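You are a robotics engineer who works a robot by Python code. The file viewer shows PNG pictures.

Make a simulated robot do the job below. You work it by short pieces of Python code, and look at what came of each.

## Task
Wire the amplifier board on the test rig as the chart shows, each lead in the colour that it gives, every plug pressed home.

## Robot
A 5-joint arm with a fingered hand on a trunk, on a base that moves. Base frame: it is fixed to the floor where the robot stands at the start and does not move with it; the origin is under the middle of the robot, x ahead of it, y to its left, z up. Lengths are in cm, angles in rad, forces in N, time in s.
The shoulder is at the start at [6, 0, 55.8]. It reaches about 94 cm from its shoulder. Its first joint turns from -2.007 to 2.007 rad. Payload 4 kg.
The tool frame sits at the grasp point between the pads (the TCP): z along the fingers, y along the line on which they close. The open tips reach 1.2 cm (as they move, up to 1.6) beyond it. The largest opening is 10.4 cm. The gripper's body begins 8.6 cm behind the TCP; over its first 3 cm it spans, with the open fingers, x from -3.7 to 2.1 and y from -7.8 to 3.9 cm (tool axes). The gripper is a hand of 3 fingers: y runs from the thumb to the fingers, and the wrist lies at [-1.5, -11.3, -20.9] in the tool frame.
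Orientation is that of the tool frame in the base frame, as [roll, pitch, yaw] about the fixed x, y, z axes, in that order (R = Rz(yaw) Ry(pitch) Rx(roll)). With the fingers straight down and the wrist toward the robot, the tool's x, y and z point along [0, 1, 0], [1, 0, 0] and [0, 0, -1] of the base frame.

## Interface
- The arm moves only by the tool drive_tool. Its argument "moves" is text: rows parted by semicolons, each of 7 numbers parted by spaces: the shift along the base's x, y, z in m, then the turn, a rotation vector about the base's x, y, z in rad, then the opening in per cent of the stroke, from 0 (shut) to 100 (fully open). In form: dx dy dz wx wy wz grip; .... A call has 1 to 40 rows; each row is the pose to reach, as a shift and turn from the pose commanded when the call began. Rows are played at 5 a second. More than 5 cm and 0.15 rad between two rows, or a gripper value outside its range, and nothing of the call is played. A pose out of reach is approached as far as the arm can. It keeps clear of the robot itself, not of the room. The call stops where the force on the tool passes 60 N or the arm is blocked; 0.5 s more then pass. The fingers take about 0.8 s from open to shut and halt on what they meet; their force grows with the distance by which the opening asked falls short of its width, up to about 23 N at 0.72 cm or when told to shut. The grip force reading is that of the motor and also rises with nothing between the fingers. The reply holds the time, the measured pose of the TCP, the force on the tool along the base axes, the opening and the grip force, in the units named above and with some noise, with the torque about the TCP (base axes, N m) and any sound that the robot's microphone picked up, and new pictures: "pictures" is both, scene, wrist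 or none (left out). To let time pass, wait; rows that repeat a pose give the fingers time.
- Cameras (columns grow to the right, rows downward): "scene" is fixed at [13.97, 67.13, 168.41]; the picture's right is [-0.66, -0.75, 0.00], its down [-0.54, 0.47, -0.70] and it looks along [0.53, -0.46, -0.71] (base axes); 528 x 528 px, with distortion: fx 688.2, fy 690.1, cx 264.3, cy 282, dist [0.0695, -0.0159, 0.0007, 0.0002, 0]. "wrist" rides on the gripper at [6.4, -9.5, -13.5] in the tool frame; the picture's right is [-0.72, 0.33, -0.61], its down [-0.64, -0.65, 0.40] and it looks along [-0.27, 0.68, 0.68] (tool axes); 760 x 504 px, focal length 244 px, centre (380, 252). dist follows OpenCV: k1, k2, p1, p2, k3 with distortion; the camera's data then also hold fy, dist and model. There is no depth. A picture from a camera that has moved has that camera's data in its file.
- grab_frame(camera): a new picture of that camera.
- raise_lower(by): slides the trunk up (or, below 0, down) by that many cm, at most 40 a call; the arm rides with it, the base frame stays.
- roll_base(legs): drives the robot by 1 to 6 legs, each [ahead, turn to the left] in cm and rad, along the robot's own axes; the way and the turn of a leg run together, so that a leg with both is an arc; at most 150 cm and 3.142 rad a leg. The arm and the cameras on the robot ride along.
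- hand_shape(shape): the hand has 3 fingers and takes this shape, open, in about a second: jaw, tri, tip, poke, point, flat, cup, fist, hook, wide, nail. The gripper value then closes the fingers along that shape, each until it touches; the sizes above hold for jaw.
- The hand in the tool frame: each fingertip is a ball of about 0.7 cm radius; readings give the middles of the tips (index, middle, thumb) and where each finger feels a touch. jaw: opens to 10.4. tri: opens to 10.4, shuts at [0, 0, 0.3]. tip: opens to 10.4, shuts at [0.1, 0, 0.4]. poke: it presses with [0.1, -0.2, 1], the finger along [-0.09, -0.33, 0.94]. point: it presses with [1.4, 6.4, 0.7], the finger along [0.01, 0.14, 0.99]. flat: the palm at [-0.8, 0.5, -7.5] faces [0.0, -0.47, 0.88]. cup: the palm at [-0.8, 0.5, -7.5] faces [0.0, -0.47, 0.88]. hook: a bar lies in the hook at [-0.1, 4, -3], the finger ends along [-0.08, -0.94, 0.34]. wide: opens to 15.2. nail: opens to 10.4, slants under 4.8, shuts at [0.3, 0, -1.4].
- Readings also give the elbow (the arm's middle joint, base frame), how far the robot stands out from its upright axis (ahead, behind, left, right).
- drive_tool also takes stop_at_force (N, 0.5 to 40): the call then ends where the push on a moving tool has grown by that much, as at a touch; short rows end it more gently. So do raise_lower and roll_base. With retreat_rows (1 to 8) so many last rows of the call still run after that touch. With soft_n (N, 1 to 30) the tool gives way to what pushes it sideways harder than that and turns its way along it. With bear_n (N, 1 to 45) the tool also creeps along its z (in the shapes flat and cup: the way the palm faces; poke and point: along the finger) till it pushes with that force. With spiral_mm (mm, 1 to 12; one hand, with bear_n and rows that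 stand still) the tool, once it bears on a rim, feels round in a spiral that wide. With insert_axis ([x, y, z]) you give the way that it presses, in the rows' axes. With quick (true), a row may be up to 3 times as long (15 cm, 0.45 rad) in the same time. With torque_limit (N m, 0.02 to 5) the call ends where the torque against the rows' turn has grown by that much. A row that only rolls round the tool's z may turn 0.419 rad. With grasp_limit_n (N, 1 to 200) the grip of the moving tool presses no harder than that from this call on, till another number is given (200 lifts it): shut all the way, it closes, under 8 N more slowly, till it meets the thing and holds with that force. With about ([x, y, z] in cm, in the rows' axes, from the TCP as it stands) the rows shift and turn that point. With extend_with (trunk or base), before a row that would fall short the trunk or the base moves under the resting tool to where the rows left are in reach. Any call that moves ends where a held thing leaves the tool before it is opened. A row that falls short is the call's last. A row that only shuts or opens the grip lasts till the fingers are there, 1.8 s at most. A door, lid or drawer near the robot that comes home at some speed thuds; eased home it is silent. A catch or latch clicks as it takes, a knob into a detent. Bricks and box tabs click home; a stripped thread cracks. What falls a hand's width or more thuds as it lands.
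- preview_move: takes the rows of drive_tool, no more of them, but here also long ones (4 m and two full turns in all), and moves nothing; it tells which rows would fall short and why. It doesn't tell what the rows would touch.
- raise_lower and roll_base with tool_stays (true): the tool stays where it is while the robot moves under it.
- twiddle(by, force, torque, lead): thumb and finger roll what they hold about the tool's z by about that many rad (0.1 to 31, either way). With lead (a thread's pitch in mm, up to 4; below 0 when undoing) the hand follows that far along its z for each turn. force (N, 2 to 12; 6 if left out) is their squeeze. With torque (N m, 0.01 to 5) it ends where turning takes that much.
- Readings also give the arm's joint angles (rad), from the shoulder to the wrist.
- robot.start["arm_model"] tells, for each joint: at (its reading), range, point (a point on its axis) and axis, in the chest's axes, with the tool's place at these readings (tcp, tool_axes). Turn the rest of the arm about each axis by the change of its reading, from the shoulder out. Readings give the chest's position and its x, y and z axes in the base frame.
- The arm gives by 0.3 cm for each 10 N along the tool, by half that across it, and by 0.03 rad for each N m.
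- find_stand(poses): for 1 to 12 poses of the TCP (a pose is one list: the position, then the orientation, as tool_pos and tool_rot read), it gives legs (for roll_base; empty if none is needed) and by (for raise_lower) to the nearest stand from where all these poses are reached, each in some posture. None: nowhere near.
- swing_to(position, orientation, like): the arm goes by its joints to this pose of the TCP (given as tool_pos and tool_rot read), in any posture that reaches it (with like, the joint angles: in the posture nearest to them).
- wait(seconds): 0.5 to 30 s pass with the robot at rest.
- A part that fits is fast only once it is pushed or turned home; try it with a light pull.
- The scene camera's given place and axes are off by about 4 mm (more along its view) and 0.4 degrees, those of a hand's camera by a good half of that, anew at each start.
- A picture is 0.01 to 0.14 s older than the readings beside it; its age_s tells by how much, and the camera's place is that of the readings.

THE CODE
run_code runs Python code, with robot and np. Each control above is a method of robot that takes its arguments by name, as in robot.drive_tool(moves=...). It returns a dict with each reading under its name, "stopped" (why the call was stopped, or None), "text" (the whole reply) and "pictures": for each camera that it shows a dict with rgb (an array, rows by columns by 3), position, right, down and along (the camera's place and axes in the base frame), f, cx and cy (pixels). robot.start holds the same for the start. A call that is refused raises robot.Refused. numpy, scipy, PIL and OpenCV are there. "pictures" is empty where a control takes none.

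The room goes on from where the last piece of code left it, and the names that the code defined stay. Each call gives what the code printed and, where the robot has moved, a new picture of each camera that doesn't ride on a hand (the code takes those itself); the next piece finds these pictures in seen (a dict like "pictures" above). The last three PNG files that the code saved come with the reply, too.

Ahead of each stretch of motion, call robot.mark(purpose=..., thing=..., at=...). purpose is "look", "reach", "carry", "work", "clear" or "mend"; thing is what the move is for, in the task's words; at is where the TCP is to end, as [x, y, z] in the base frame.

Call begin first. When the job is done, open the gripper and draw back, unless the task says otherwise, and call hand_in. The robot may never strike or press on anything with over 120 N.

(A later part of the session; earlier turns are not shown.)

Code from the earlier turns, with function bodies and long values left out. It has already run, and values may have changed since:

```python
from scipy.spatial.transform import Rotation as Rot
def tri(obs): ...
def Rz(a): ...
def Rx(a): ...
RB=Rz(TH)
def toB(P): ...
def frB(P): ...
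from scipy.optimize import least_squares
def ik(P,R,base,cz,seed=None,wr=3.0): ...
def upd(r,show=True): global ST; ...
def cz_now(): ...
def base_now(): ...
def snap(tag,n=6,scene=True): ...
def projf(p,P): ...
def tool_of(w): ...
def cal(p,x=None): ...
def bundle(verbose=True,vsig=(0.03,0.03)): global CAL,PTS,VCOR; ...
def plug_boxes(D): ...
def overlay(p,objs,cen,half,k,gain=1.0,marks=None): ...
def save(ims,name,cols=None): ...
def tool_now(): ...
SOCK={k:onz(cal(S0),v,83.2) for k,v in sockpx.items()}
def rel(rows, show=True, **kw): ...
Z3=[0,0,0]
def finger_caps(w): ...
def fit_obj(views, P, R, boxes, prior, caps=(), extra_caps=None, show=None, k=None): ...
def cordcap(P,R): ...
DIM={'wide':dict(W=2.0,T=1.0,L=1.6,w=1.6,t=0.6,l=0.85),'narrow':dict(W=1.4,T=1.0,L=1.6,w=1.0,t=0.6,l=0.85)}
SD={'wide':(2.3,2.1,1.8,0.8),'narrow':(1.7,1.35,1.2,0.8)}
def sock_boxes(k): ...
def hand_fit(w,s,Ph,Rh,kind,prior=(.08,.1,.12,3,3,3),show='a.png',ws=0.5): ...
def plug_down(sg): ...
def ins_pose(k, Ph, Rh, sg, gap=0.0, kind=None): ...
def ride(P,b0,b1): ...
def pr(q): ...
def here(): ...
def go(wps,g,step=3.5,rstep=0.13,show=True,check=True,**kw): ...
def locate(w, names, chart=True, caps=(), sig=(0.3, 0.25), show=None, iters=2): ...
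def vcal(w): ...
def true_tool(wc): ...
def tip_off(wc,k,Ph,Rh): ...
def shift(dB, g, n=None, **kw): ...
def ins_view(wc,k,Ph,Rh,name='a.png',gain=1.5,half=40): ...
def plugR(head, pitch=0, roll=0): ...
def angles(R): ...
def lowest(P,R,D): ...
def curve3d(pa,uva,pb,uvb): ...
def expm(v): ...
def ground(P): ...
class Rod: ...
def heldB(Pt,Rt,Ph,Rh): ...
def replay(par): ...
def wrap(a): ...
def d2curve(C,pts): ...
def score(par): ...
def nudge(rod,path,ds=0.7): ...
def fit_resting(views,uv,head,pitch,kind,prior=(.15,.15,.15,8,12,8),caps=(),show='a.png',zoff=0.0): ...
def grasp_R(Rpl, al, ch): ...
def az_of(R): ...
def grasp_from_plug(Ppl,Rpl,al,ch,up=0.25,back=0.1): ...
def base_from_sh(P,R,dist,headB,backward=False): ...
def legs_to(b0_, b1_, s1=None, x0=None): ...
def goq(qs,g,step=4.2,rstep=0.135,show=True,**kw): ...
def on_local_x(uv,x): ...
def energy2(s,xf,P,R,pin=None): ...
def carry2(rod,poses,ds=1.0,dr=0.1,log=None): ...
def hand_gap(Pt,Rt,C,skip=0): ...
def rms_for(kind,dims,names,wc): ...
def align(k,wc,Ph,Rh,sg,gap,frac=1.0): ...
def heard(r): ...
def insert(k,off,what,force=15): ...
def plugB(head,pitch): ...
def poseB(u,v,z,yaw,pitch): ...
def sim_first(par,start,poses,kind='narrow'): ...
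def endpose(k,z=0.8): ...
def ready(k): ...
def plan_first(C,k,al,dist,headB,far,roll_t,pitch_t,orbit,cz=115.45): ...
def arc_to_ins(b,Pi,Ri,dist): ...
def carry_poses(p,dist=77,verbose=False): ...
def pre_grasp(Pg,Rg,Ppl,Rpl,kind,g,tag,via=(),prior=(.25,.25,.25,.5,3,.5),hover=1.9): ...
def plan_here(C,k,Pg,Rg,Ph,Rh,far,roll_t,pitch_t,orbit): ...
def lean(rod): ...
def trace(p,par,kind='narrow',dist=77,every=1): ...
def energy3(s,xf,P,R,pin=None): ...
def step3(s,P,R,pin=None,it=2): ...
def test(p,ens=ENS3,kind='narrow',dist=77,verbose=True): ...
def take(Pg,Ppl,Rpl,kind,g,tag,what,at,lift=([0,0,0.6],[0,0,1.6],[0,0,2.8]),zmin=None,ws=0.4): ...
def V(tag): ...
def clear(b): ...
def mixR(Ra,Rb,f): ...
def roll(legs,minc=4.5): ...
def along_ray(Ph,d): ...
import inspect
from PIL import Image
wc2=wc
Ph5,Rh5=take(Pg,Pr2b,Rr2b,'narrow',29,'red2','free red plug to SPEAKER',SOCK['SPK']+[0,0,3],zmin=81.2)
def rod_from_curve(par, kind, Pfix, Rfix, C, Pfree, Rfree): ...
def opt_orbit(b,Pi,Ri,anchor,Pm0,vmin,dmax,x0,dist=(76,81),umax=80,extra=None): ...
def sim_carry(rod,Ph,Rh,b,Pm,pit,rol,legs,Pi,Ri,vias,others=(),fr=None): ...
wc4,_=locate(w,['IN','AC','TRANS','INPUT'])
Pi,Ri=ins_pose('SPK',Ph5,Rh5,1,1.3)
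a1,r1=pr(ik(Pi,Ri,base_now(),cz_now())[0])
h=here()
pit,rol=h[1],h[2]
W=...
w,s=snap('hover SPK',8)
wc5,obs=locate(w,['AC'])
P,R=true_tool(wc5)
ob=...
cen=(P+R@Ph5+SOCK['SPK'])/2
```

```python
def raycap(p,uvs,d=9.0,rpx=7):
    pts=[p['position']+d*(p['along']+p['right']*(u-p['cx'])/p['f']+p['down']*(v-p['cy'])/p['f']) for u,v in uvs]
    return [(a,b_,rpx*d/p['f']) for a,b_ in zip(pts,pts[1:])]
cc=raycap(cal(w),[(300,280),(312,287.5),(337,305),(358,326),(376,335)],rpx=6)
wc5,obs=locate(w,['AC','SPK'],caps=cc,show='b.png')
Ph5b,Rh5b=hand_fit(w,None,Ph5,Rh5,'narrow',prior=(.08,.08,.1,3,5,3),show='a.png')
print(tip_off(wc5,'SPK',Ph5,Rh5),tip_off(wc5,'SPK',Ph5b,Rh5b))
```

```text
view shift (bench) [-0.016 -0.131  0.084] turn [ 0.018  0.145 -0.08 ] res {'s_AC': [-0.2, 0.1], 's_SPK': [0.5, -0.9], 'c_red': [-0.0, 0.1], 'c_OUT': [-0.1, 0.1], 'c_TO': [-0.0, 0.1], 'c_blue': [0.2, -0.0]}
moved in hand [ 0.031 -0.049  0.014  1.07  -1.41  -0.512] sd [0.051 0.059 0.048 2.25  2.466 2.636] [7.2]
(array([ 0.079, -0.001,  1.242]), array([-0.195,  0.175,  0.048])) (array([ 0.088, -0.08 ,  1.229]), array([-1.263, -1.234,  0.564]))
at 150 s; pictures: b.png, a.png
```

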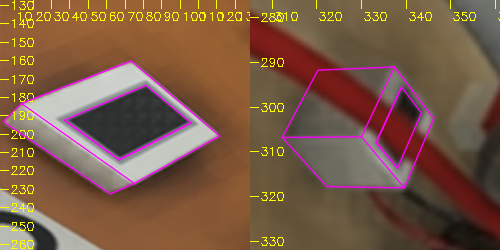

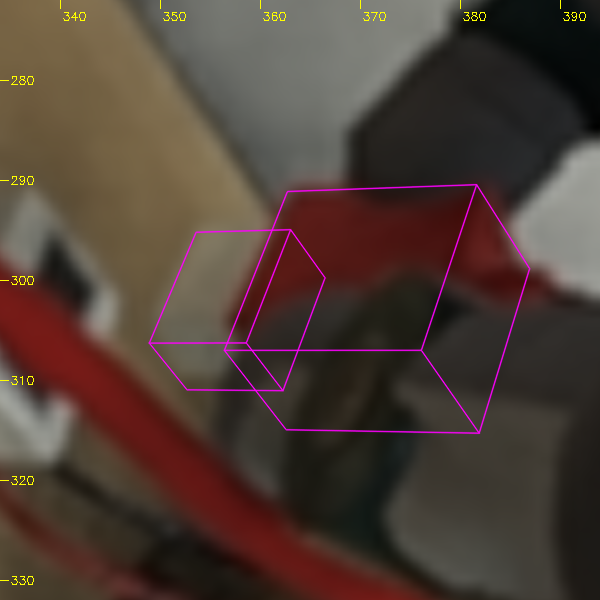

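```python
wc5,obs=locate(w,['AC'])
s2=V('after OUT')[1]
o=fit_obj([(wc5,1),(wc2,1),(cal(s2),0.7)],SOCK['SPK'],RB,sock_boxes('SPK'),[.2,.2,.1,.01,.01,.01],k=400,caps=cc,show='a.png'); print(toB(o[0]),toB(SOCK['SPK']),o[3],o[4])
o1=fit_obj([(wc5,1)],SOCK['SPK'],RB,sock_boxes('SPK'),[.1,.1,.03,.01,.01,.01],k=400,caps=cc); print(toB(o1[0]),o1[3],o1[4])
o2=fit_obj([(wc5,1),(cal(s2),0.7)],SOCK['SPK'],RB,sock_boxes('SPK'),[.2,.2,.1,.01,.01,.01],k=400,caps=cc); print(toB(o2[0]),o2[3],o2[4])
```

```text
view shift (bench) [-0.018 -0.119  0.079] turn [ 0.066  0.117 -0.061] res {'s_AC': [-0.0, 0.0], 'c_red': [-0.1, 0.1], 'c_OUT': [-0.0, 0.0], 'c_TO': [-0.0, 0.0], 'c_blue': [0.2, -0.1]}
[90.354  0.204 82.926] [90.417  0.24  82.969] [0.015 0.023 0.018 0.01  0.01  0.01 ] [9.5, 13.8, 14.1]
[90.328  0.23  82.957] [0.02  0.031 0.026 0.01  0.01  0.01 ] [9.4]
[90.303  0.26  82.989] [0.032 0.045 0.043 0.01  0.01  0.01 ] [9.4, 14.3]
at 150 s; pictures: a.png
```

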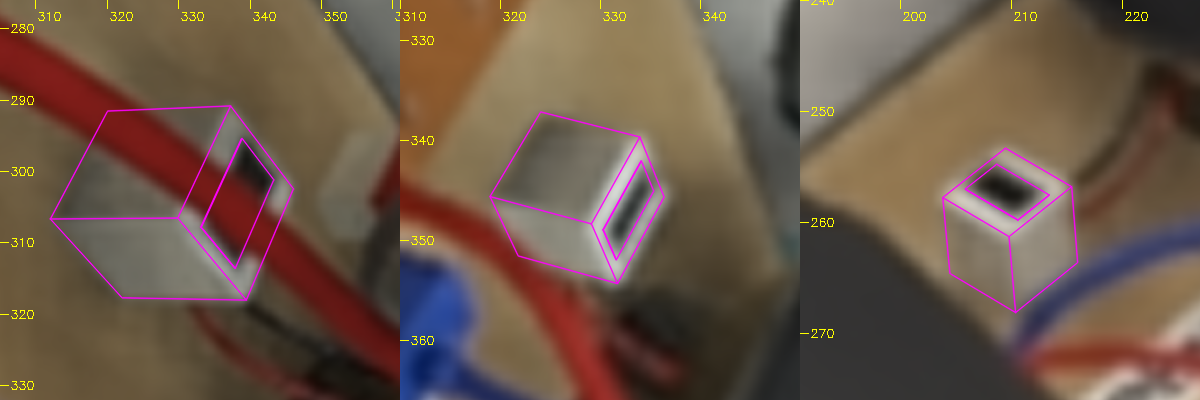

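```python
SOCK['SPK']=frB([90.33,0.225,82.955]); PTS['s_SPK']=SOCK['SPK']
Ph5c,Rh5c=(Ph5+Ph5b)/2,mixR(Rh5,Rh5b,0.5)
off,ang=tip_off(wc5,'SPK',Ph5c,Rh5c); print(off,ang)
shift([-off[0],-off[1],0.35-off[2]],0,show=False); print(ST['width'],ST['force'],ST.get('touch'))
w,s=snap('near SPK',8)
wc6,obs=locate(w,['AC'])
print(tip_off(wc6,'SPK',Ph5c,Rh5c)); ins_view(wc6,'SPK',Ph5c,Rh5c,gain=2.0,half=34)
```

```text
[ 0.158 -0.028  1.253] [-0.773 -0.52   0.269]
1.01 [0.1, -0.4, 0.2] [[0.1, 0.83, 0.4], None, [0.12, -0.63, 0.19]]
view shift (bench) [ 0.058 -0.051  0.027] turn [0.055 0.107 0.022] res {'s_AC': [-0.0, 0.0], 'c_red': [-0.1, 0.0], 'c_OUT': [-0.0, 0.0], 'c_TO': [0.0, 0.0], 'c_blue': [0.1, -0.1]}
(array([ 0.003, -0.071,  0.371]), array([-0.788, -0.565,  0.241]))
at 155 s; pictures: scene, a.png
```

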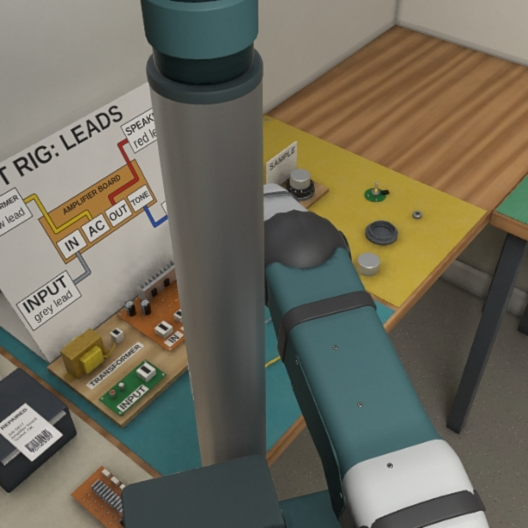

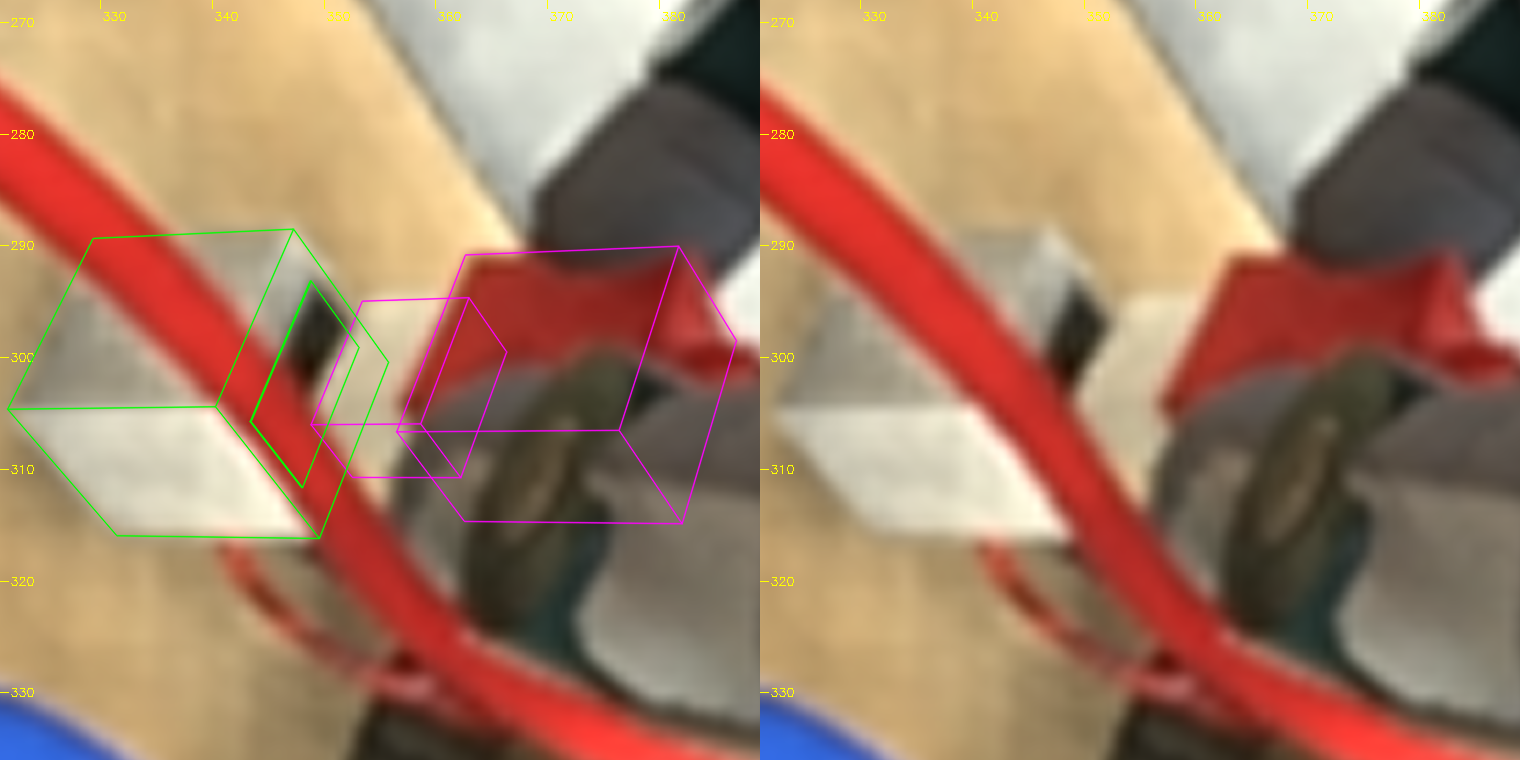

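```python
def insert(k,off,what,force=15,mind=0.12):
    P0_=tool_now()[0]
    robot.mark(purpose='work',thing=what,at=[float(x) for x in P0_-[0,0,off[2]+0.85]])
    zs=np.arange(0.15,off[2]+0.95,0.17)
    r=rel([(frB([-off[0],-off[1],-z]),Z3,0) for z in zs],show=False,stop_at_force=7)
    d=toB(tool_now()[0]-P0_); depth=-(off[2]+d[2]); print('entered',round(depth,2),'moved',d,r['force'],heard(r),bool(r['stopped']))
    if depth<mind: print('on the rim?'); return False
    hs=heard(r)
    r=rel([(Z3,Z3,0)]*8,show=False,bear_n=force,insert_axis=[0,0,-1]); hs+=heard(r)
    d=toB(tool_now()[0]-P0_); print('pressed to',round(-(off[2]+d[2]),2),r['force'],hs,r['stopped'],r['width'])
    if not hs: return False
    r=rel([(Z3,Z3,0)]*5,show=False,bear_n=2.5,insert_axis=[0,0,1])
    d=toB(tool_now()[0]-P0_); print('pulled to',round(-(off[2]+d[2]),2),r['force'],heard(r),r['stopped']); return True
off,ang=tip_off(wc6,'SPK',Ph5c,Rh5c); off=off*[1,0.8,1]
ok=insert('SPK',off,'red plug into SPEAKER'); print(ok)
w,s=snap('SPK in',8); wc7,obs=locate(w,['AC']); print(tip_off(wc7,'SPK',Ph5c,Rh5c)); ins_view(wc7,'SPK',Ph5c,Rh5c,gain=2.0,half=34)
```

```text
entered 0.1 moved [ 0.114  0.205 -0.472] [-0.8, 0.0, 1.6] [] True
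on the rim?
False
view shift (bench) [-0.041 -0.113 -0.009] turn [0.138 0.03  0.052] res {'s_AC': [-0.0, -0.0], 'c_red': [-0.0, 0.0], 'c_OUT': [-0.1, -0.0], 'c_TO': [-0.0, -0.0], 'c_blue': [0.2, 0.1]}
(array([ 0.001,  0.047, -0.114]), array([-0.767, -0.469,  0.257]))
at 157 s; pictures: scene, a.png
```

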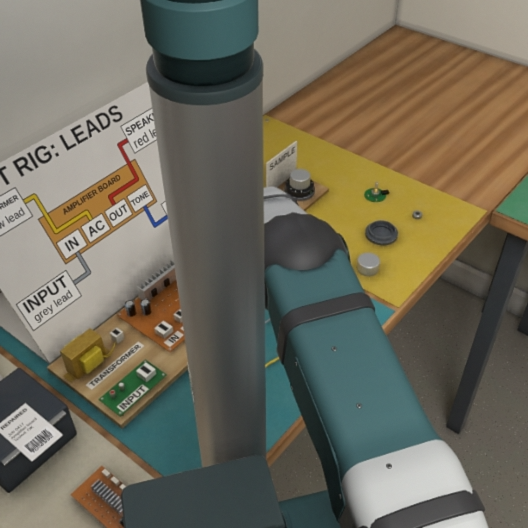

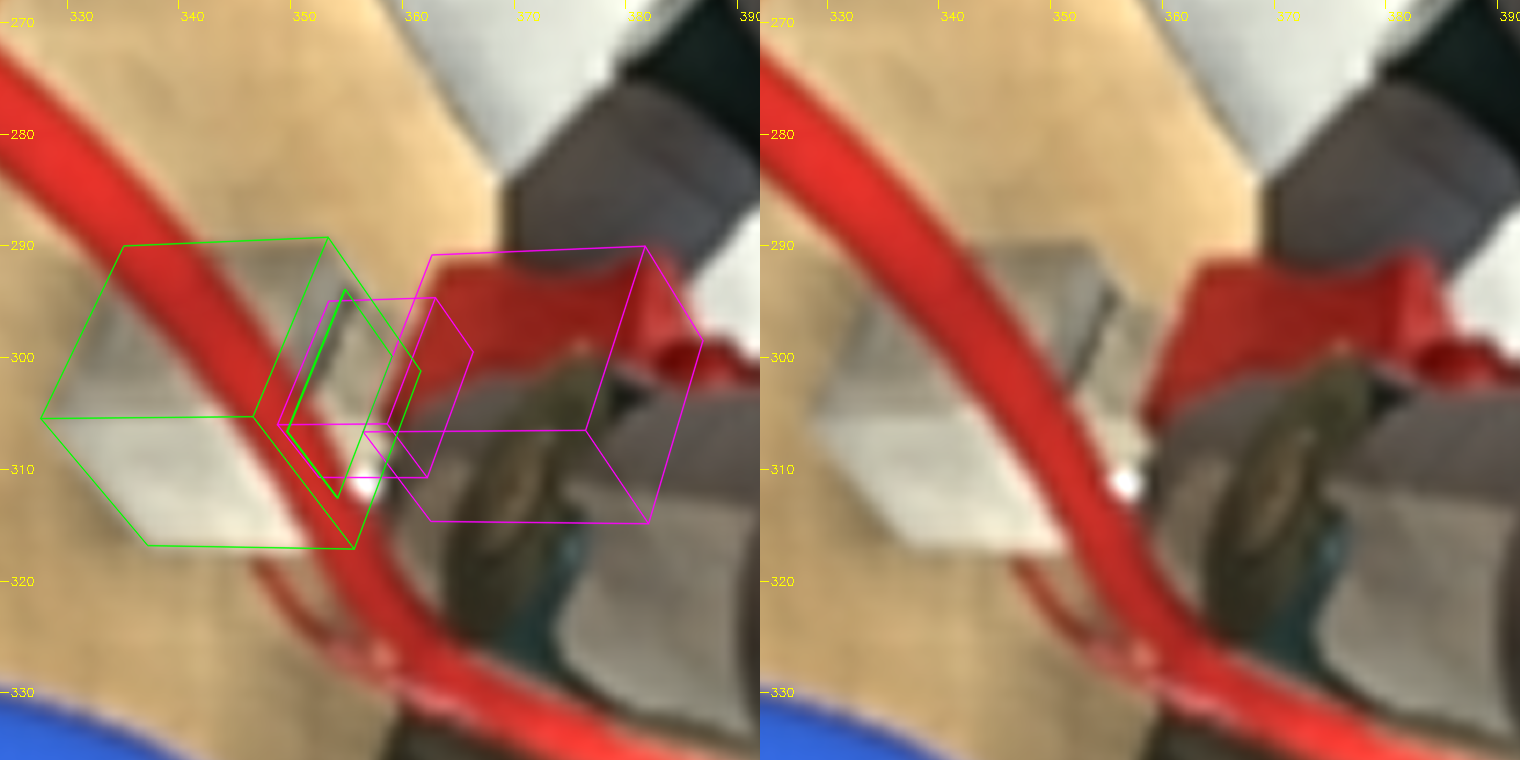

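```python
cc=raycap(cal(w),[(330,277),(343,292),(351,306),(358,321),(364,329)],rpx=4.6)
P,R=true_tool(wc7)
print(ST['width'],ST['fingertips'],ST.get('touch'),ST['force'],ST['torque'])
Pw,Rw=tool_of(w)
for pri in ((.06,.08,.1,3,8,3),(.1,.15,.15,4,10,4)):
    o=fit_obj([(cal(w),1)],Pw+Rw@Ph5c,Rw@Rh5c,plug_boxes(DIM['narrow'])[:1],pri,caps=finger_caps(w)+cc,extra_caps=cordcap,show='b.png',k=700)
    Ph5d,Rh5d=Rw.T@(o[0]-Pw),Rw.T@o[1]; print(o[2],o[3],o[4],tip_off(wc7,'SPK',Ph5d,Rh5d))
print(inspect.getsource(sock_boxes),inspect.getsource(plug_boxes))
ins_view(wc7,'SPK',Ph5d,Rh5d,gain=2.0,half=26)
```

```text
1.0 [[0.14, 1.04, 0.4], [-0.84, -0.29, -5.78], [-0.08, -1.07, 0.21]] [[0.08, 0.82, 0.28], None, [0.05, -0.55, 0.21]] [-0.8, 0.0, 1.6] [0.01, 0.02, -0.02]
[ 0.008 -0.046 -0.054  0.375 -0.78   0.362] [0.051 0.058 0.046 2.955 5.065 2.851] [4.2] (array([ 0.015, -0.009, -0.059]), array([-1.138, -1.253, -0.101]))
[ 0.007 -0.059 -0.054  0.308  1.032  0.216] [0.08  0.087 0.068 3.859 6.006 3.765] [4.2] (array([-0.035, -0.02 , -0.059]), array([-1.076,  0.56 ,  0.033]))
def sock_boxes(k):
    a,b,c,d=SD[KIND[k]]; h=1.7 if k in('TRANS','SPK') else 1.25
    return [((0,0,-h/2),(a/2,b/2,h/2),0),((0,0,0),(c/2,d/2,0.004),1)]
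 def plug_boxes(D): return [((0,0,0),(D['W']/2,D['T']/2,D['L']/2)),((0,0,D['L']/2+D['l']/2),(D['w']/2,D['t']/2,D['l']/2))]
at 157 s; pictures: b.png, a.png
```

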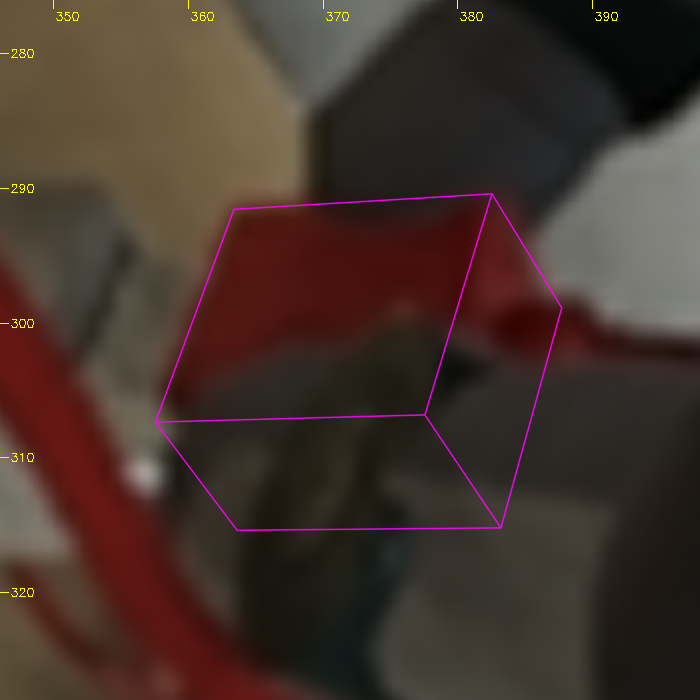

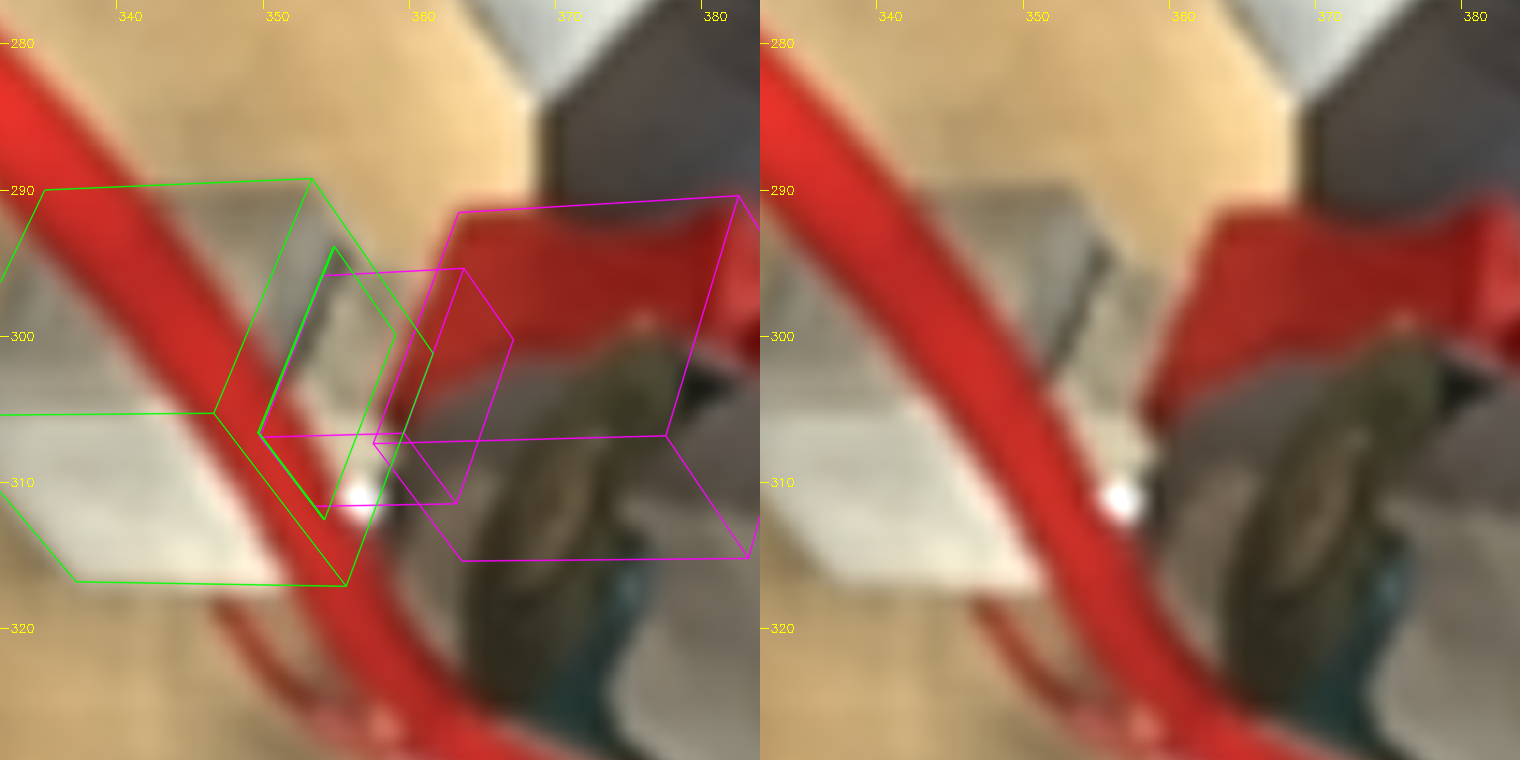

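```python
P0_=tool_now()[0]
robot.mark(purpose='work',thing='red plug into SPEAKER',at=[float(x) for x in P0_-[0,0,0.8]])
r=rel([(Z3,Z3,0)]*8,show=False,bear_n=15,spiral_mm=1.5,insert_axis=[0,0,-1])
print(toB(tool_now()[0]-P0_)); print(r['text'])
w,s=snap('SPK in2',8); wc7,obs=locate(w,['AC']); print(tip_off(wc7,'SPK',Ph5d,Rh5d)); ins_view(wc7,'SPK',Ph5d,Rh5d,gain=2.0,half=34)
```

```text
[-0.029  0.038 -0.46 ]
t: 173.9
tool_pos: [88.8, 15.87, 84.52]
tool_rot: [3.055, 0.468, 1.641]
force: [-0.1, 1.6, 5.2]
mean force: [0.34, 1.45, 5.29]
torque: [0.01, 0.01, -0.05]
width: 0.83
gripper_force: 23.1
shape: tip
fingertips: [[0.17, 1.2, 0.42], [-0.84, -0.29, -5.78], [-0.22, -0.89, 0.01]]
touch: [[0.11, 0.91, 0.41], -, [-0.21, -0.44, 0.23]]
joint angles: [-1.642, 1.255, 0.0, 1.0, 0.0, 0.045, -0.646]
elbow: [47.83, 34.0, 122.62]
out of reach, approached as far as the arm can: row 8 (row 8: the arm can't take that pose from this posture; short by 0.0 cm and 0.0 rad)
joints allow a turn about the tool's z of: [0.0, 0.0]
the tool went since the first touch: [0.08, -0.1, -0.22]
trunk travel left (down, up): [-66.8, 32.2]
robot x, y, heading: [19.8, 52.54, -2.033]
stands out: [28.6, 28.6, 81.1, 32.6]
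chest position: [19.51, 52.27, 115.52]
chest axes: [[-0.4498, -0.8932, 0.0001], [0.8932, -0.4498, 0.0005], [-0.0004, 0.0004, 1.0]]
view shift (bench) [ 0.042 -0.218  0.154] turn [0.104 0.103 0.129] res {'s_AC': [-0.0, 0.0], 'c_red': [-0.1, -0.0], 'c_OUT': [-0.0, -0.0], 'c_TO': [-0.0, -0.0], 'c_blue': [0.2, 0.1]}
(array([ 0.04 , -0.061, -0.375]), array([-0.71 , -0.125, -0.595]))
at 174 s; pictures: scene, a.png
```

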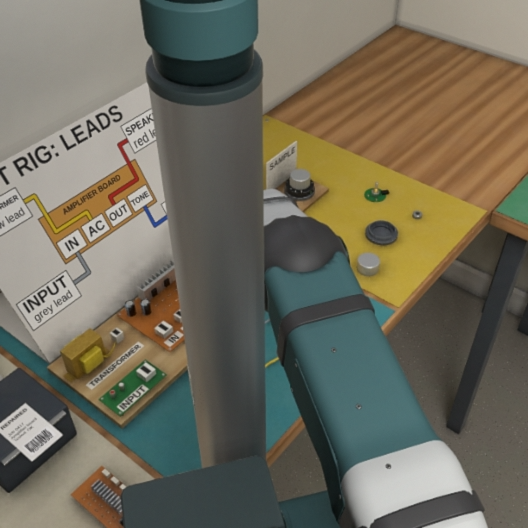

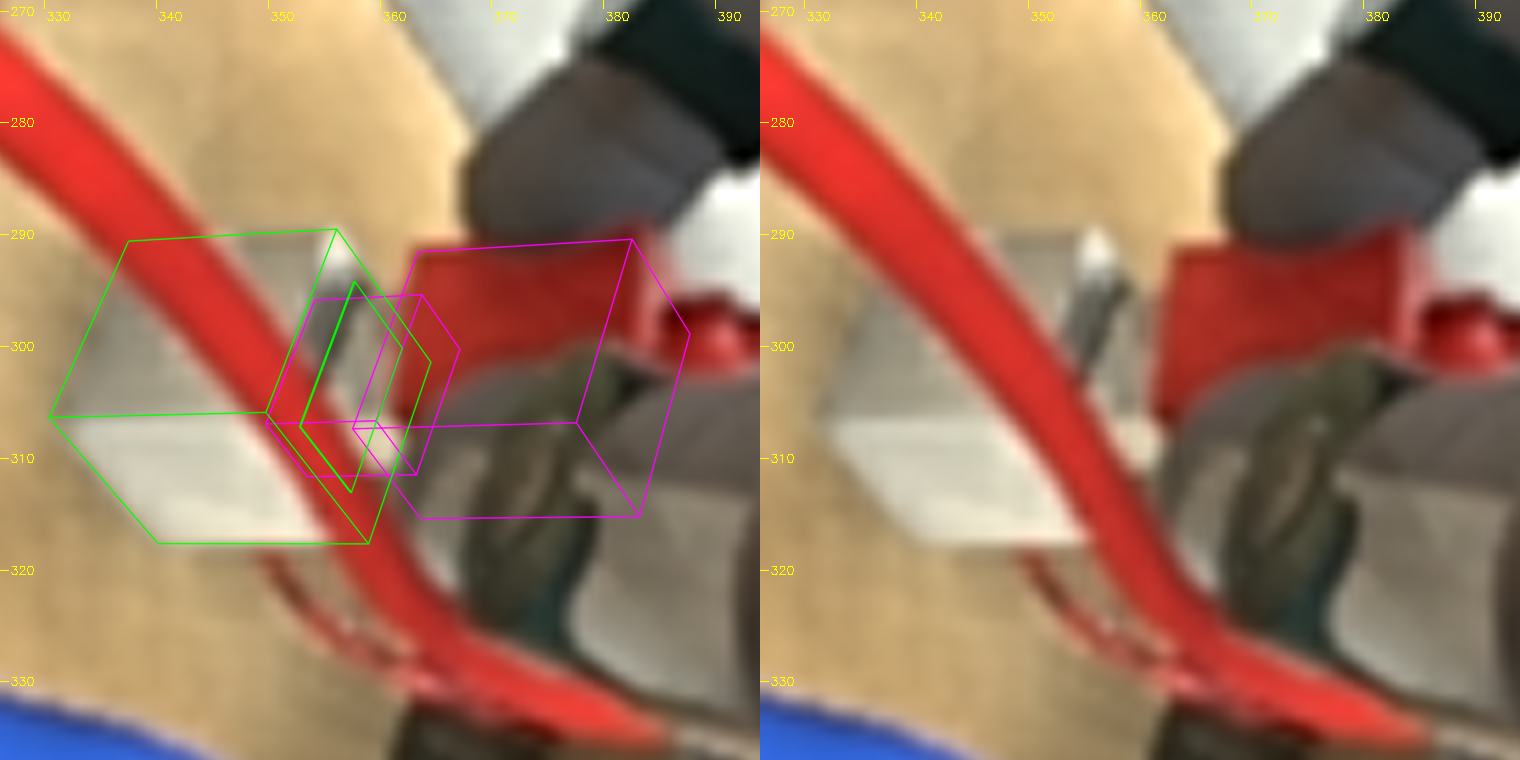

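```python
w,s=snap('SPK in3',16); wc7,obs=locate(w,['AC'])
cc=raycap(cal(w),[(330,277),(343,289),(353,305),(360,320),(366,329)],rpx=4.6)
Pw,Rw=tool_of(w); print(SD)
res_=[]
for rz in (0,10,-10,20):
  for rx in (0,10,-10):
    R0_=Rw@Rh5d@Rx(np.radians(rx))@Rz(np.radians(rz))
    o=fit_obj([(cal(w),1)],Pw+Rw@Ph5d,R0_,plug_boxes(DIM['narrow'])[:1],(.1,.15,.15,10,10,10),caps=finger_caps(w)+cc,extra_caps=cordcap,k=700)
    a,b_=Rw.T@(o[0]-Pw),Rw.T@o[1]; print(rz,rx,o[4],a.round(2),tip_off(wc7,'SPK',a,b_)); res_.append((o[4][0],a,b_))
_,Ph5e,Rh5e=min(res_,key=lambda x:x[0])
ins_view(wc7,'SPK',Ph5e,Rh5e,gain=2.0,half=26)
```

```text
view shift (bench) [ 0.043 -0.217  0.154] turn [0.106 0.103 0.129] res {'s_AC': [-0.0, 0.0], 'c_red': [-0.1, -0.0], 'c_OUT': [-0.0, -0.0], 'c_TO': [-0.0, -0.0], 'c_blue': [0.2, 0.1]}
{'wide': (np.float64(2.1), np.float64(2.15), np.float64(1.8), np.float64(0.8)), 'narrow': (np.float64(1.45), np.float64(1.5), np.float64(1.15), np.float64(0.75))}
0 0 [7.9] [-0.23  0.07  0.32] (array([ 0.095, -0.094, -0.244]), array([-4.622,  0.992,  7.959]))
0 10 [6.0] [-0.22  0.07  0.34] (array([ 0.072, -0.171, -0.257]), array([-7.378,  1.972,  6.015]))
0 -10 [8.5] [-0.26  0.04  0.37] (array([ 0.004,  0.104, -0.273]), array([3.854, 2.624, 5.663]))
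10 0 [8.0] [-0.21  0.08  0.3 ] (array([ 0.021, -0.047, -0.23 ]), array([-4.228,  3.701,  1.926]))
10 10 [6.3] [-0.21  0.08  0.33] (array([ 0.01 , -0.115, -0.253]), array([-5.944,  4.31 ,  0.973]))
10 -10 [8.6] [-0.25  0.05  0.35] (array([-0.09 ,  0.148, -0.254]), array([ 4.419,  6.764, -1.947]))
-10 0 [7.8] [-0.25  0.05  0.32] (array([ 0.134, -0.053, -0.238]), array([-3.177, -1.1  , 12.553]))
-10 10 [5.4] [-0.24  0.06  0.35] (array([ 0.147, -0.224, -0.254]), array([-8.889, -0.445, 11.882]))
-10 -10 [11.5] [-0.26  0.03  0.34] (array([ 0.135,  0.026, -0.252]), array([ 0.32 , -2.299, 14.145]))
20 0 [8.3] [-0.19  0.11  0.29] (array([-0.062, -0.047, -0.214]), array([-5.137,  7.389, -3.469]))
20 10 [6.4] [-0.2   0.1   0.32] (array([-0.058, -0.025, -0.241]), array([-3.69 ,  7.088, -4.293]))
20 -10 [10.2] [-0.18  0.1   0.37] (array([-0.034,  0.467, -0.248]), array([ 12.754,   8.934, -20.296]))
at 174 s; pictures: a.png
```

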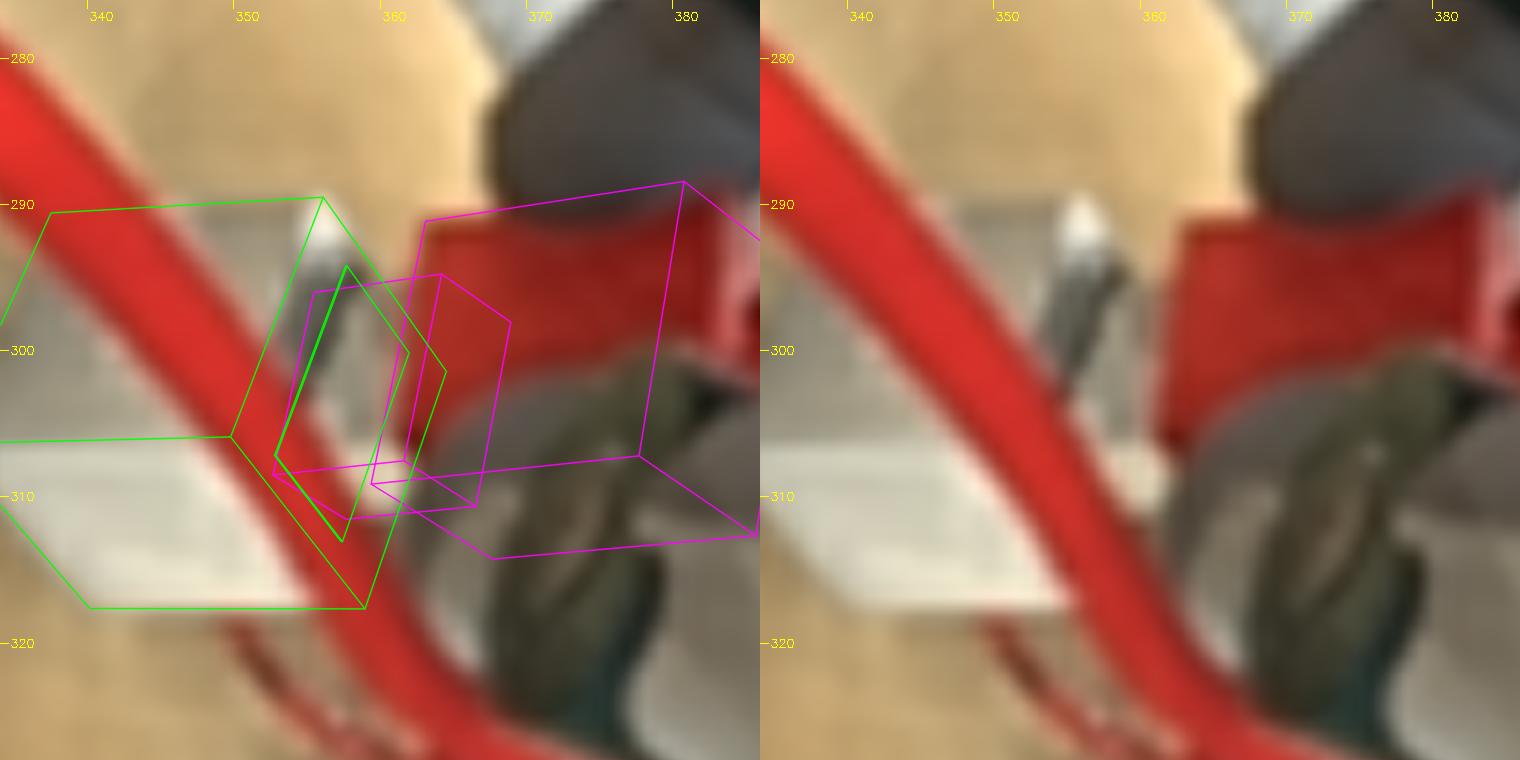

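```python
Pt,Rt=true_tool(wc7)
out=[]
for rv in ([12,12,8],[8,8,12],[0,5,20],[15,15,3]):
    R0_=Rot.from_rotvec(frB(np.radians(rv))).as_matrix()@plug_down(1)
    # place by corner A
    D=DIM['narrow']; cs=np.array([[sx*0.7,sy*0.5,sz*0.8] for sx in(-1,1) for sy in(-1,1) for sz in(-1,1)])@R0_.T
    cB=np.array([toB(c) for c in cs]); iA=np.argmax(cB@[1,1,-1]); iB=np.argmax(cB@[-1,1,-1])
    P0_=least_squares(lambda p:np.r_[(projf(wc7,p+cs[[iA,iB]])-[[362.3,291],[360.6,307]]).ravel(),(p-Pt-Rt@Ph5d)/0.5],Pt+Rt@Ph5d).x
    o=fit_obj([(wc7,1)],P0_,R0_,plug_boxes(D)[:1],(.1,.15,.15,6,6,6),caps=finger_caps(w)+cc,extra_caps=cordcap,k=500)
    a,b_=Rt.T@(o[0]-Pt),Rt.T@o[1]; print(rv,o[4],a.round(2),tip_off(wc7,'SPK',a,b_)); out.append((o[4][0],a,b_,o[5][0]))
_,Ph5e,Rh5e,_=min(out,key=lambda x:x[0])
ins_view(wc7,'SPK',Ph5e,Rh5e,gain=2.0,half=30)
save([x[3] for x in out[:3]],'b.png')
```

```text
[12, 12, 8] [12.2] [-0.15  0.39  0.25] (array([ 0.147,  0.297, -0.167]), array([ 6.955,  9.604, 12.438]))
[8, 8, 12] [11.5] [-0.27  0.34  0.42] (array([ 0.185,  0.163, -0.274]), array([ 8.061,  6.413, 10.198]))
[0, 5, 20] [11.6] [-0.16  0.42  0.57] (array([ 0.354, -0.169, -0.46 ]), array([-3.937,  5.214, 22.359]))
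[15, 15, 3] [11.9] [-0.14  0.27  0.22] (array([ 0.231,  0.49 , -0.148]), array([11.495,  3.163, -2.148]))
at 174 s; pictures: a.png, b.png
```

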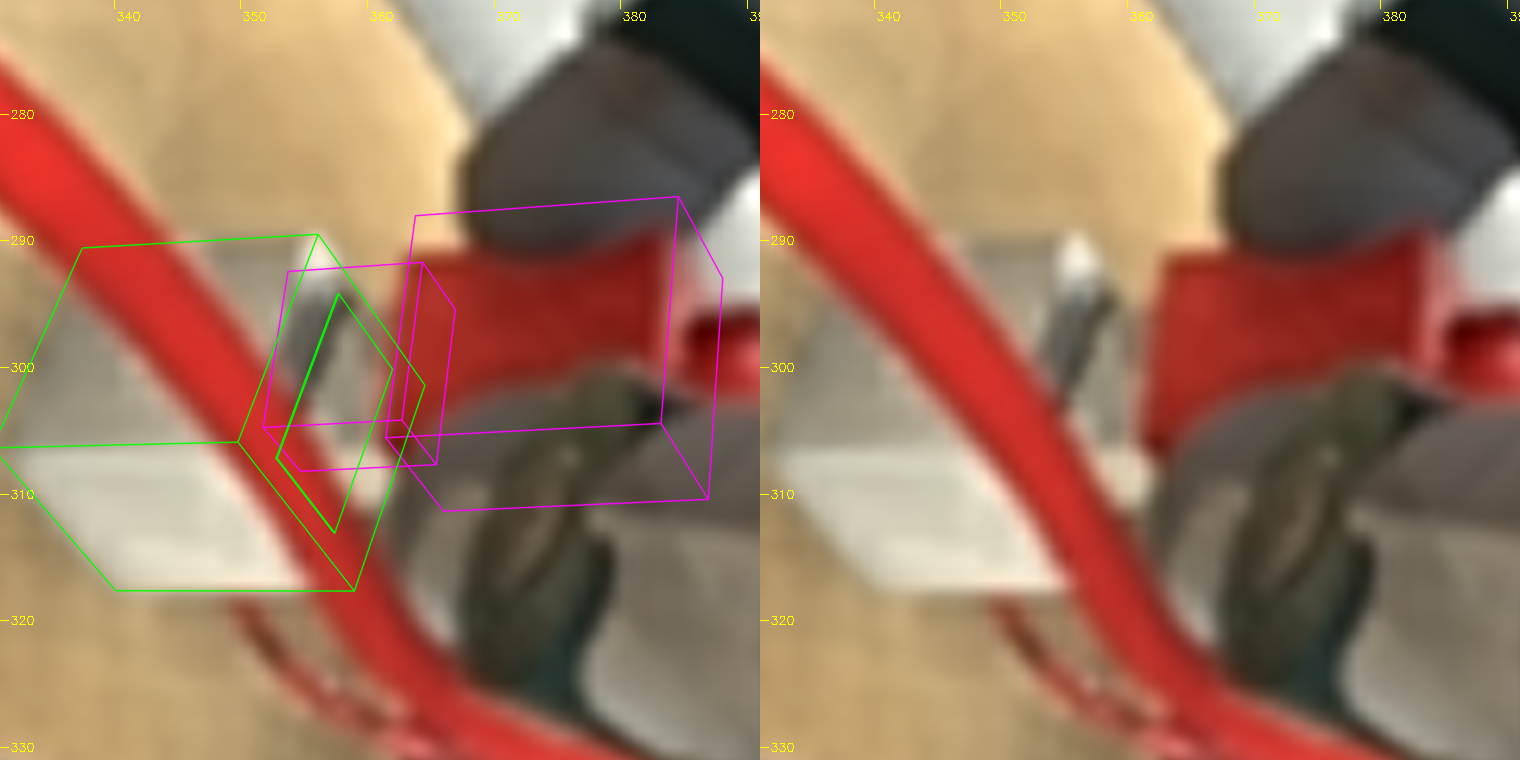

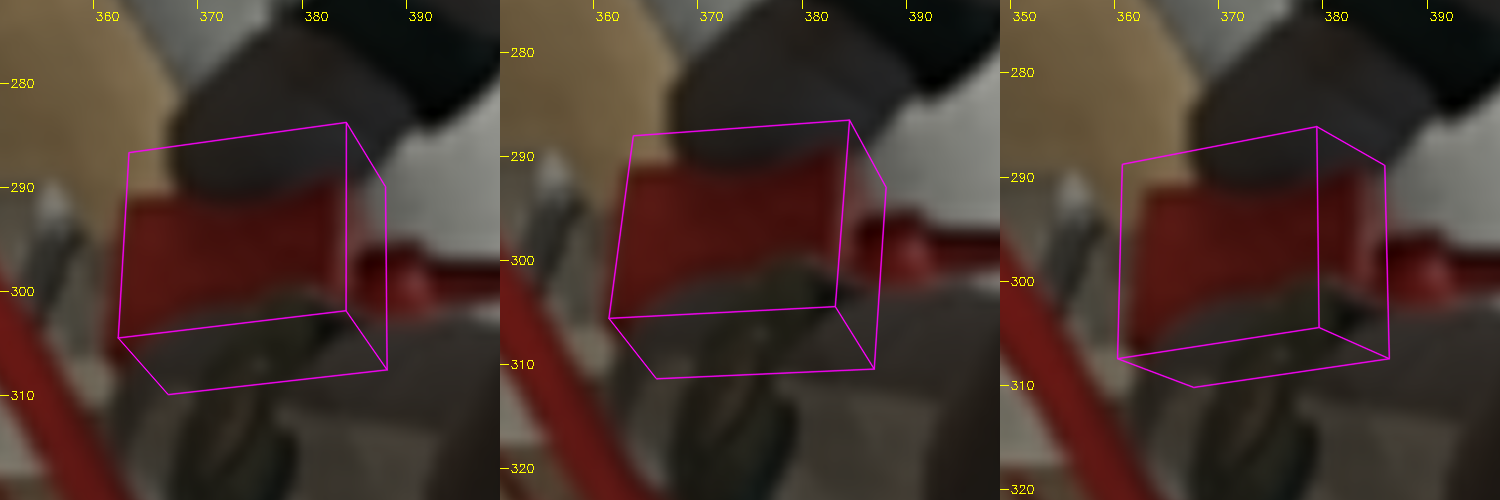

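```python
def corner_fit(wc,P0_,R0_,pts,lines,touch=None,W=1.4,sig=0.35,prior=(1,30)):
    # plug axes: columns (w,t,d); pts: (local xyz, uv); lines: (local a, local b, uv)
    Pt,Rt=true_tool(wc)
    def pose(x): return P0_+x[:3],Rot.from_rotvec(x[3:]).as_matrix()@R0_
    def f(x):
        P,R=pose(x); r=[]
        for l,uv in pts: r+=list((projf(wc,P+R@np.array(l))[0]-uv)/sig)
        for a,b_,uv in lines:
            A_,B_=projf(wc,np.array([P+R@np.array(a),P+R@np.array(b_)])); n=np.array([B_[1]-A_[1],A_[0]-B_[0]]); r.append((np.array(uv)-A_)@n/np.linalg.norm(n)/sig)
        if touch is not None:
            l=[R.T@(Pt+Rt@np.array(t)-P) for t in touch]; r+=[(l[0][0]+l[1][0])/2/0.08]
        return np.r_[r,x[:3]/prior[0],np.degrees(x[3:])/prior[1]]
    s_=least_squares(f,np.zeros(6)); P,R=pose(s_.x); cov=np.linalg.inv(s_.jac.T@s_.jac)
    print('res',s_.fun[:-6].round(1),'sd',np.sqrt(np.diag(cov))[:3].round(2),np.degrees(np.sqrt(np.diag(cov))[3:]).round(1))
    if touch is not None: print('touch in plug axes',[(R.T@(Pt+Rt@np.array(t)-P)).round(2).tolist() for t in touch])
    return Rt.T@(P-Pt),Rt.T@R
print(np.array([toB(c) for c in plug_down(1).T]))
# w = -u ; t = +v ; d = down
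tch=[ST['touch'][0],ST['touch'][2]]
pts=[((-.7,.5,.8),(362.3,291.0)),((.7,.5,.8),(360.6,307.2)),((-.7,.5,-.8),(383.2,289.3))]
lines=[((-.7,.5,-.8),(.7,.5,-.8),(382.2,299.5)),((.5,.3,.8),(.5,.3,1.65),(357.5,306.5)),((.5,.3,.8),(.5,.3,1.65),(360,306.4)),((.5,-.3,.8),(.5,-.3,1.65),(360,311.5)),((-.5,.3,.8),(-.5,.3,1.65),(359.5,295.2)),((-.7,.5,-.8),(-.7,-.5,-.8),(385.6,293.5))]
Ph5e,Rh5e=corner_fit(wc7,Pt+Rt@Ph5d,Rt@Rh5d,pts,lines,tch)
print(Ph5e,tip_off(wc7,'SPK',Ph5e,Rh5e)); ins_view(wc7,'SPK',Ph5e,Rh5e,gain=2.0,half=30)
```

```text
[[-1. -0.  0.]
 [ 0.  1.  0.]
 [ 0.  0. -1.]]
res [ 1.1  0.4 -1.   0.   0.2 -1.  -0.7 -0.6 -0.2  0.9 -0.2  1.1 -0.1] sd [0.08 0.07 0.06] [1.4 1.3 1.7]
touch in plug axes [[-0.71, 0.48, -0.1], [0.69, 0.44, -0.08]]
[-0.378  0.244  0.654] (array([ 0.011, -0.037, -0.427]), array([7.628, 9.578, 2.383]))
at 174 s; pictures: a.png
```

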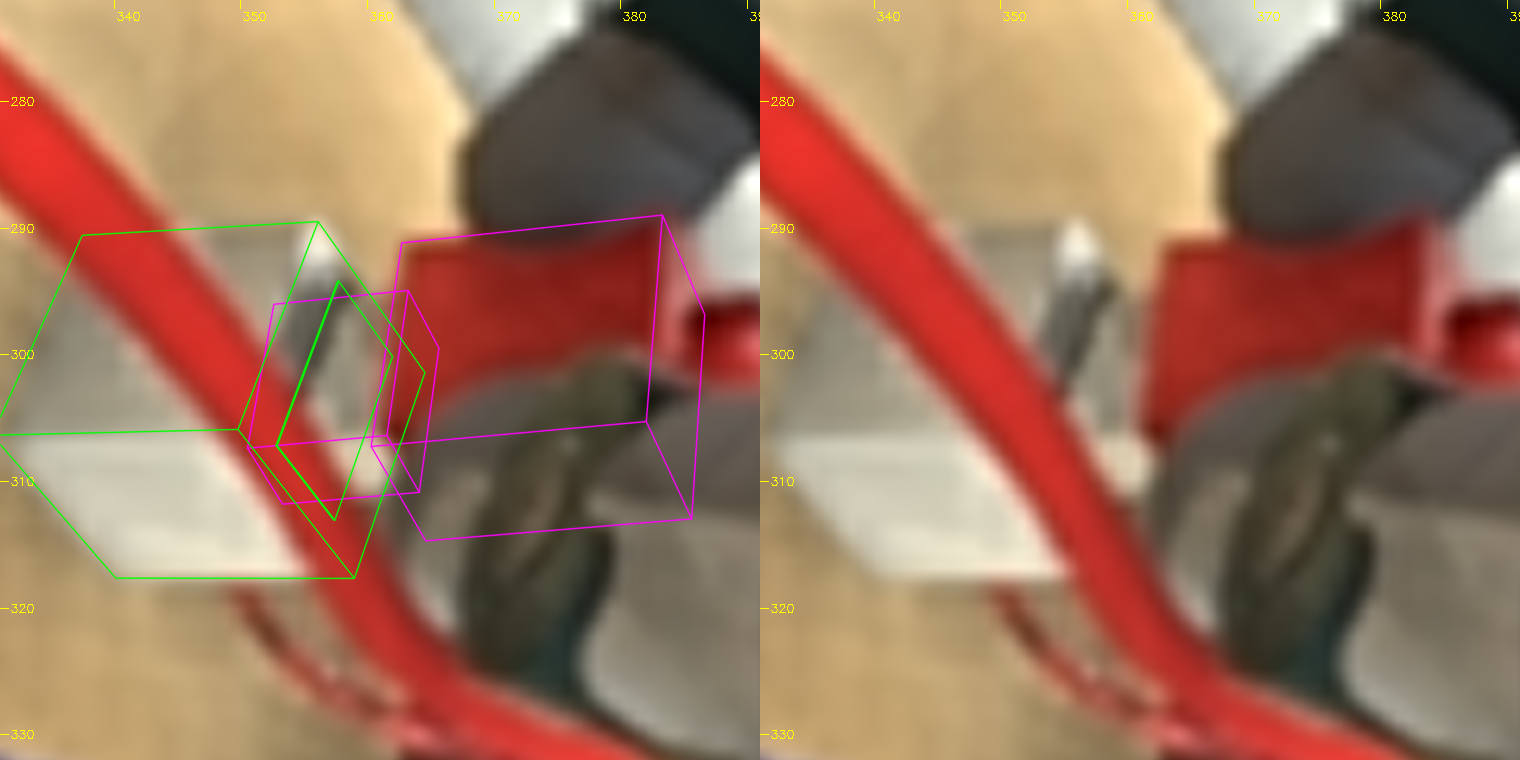

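```python
P0_=tool_now()[0]
robot.mark(purpose='work',thing='red plug into SPEAKER',at=[float(x) for x in P0_+frB([-0.25,0.15,-0.45])])
r=rel([(frB([-0.12,0.07,0]),Z3,0),(frB([-0.24,0.14,0]),Z3,0)],show=False)
print(toB(tool_now()[0]-P0_),r['force'],r['width'],r['fingertips'],r.get('touch'),heard(r))
w,s=snap('SPK in4',16); wc8,obs=locate(w,['AC'])
print(tip_off(wc8,'SPK',Ph5e,Rh5e)); ins_view(wc8,'SPK',Ph5e,Rh5e,gain=2.0,half=30)
```

```text
[ 0.031 -0.148  0.097] [2.7, 2.2, 5.0] 0.83 [[0.17, 1.32, 0.33], [-0.84, -0.29, -5.78], [-0.22, -0.89, 0.01]] [[0.11, 0.87, 0.4], None, [-0.23, -0.36, 0.16]] []
view shift (bench) [-0.023 -0.059  0.078] turn [ 0.12   0.13  -0.021] res {'s_AC': [-0.0, -0.0], 'c_red': [-0.1, 0.0], 'c_OUT': [0.0, -0.0], 'c_TO': [-0.0, -0.0], 'c_blue': [0.2, 0.0]}
(array([-0.029, -0.025, -0.422]), array([7.53 , 9.517, 2.361]))
at 175 s; pictures: scene, a.png
```

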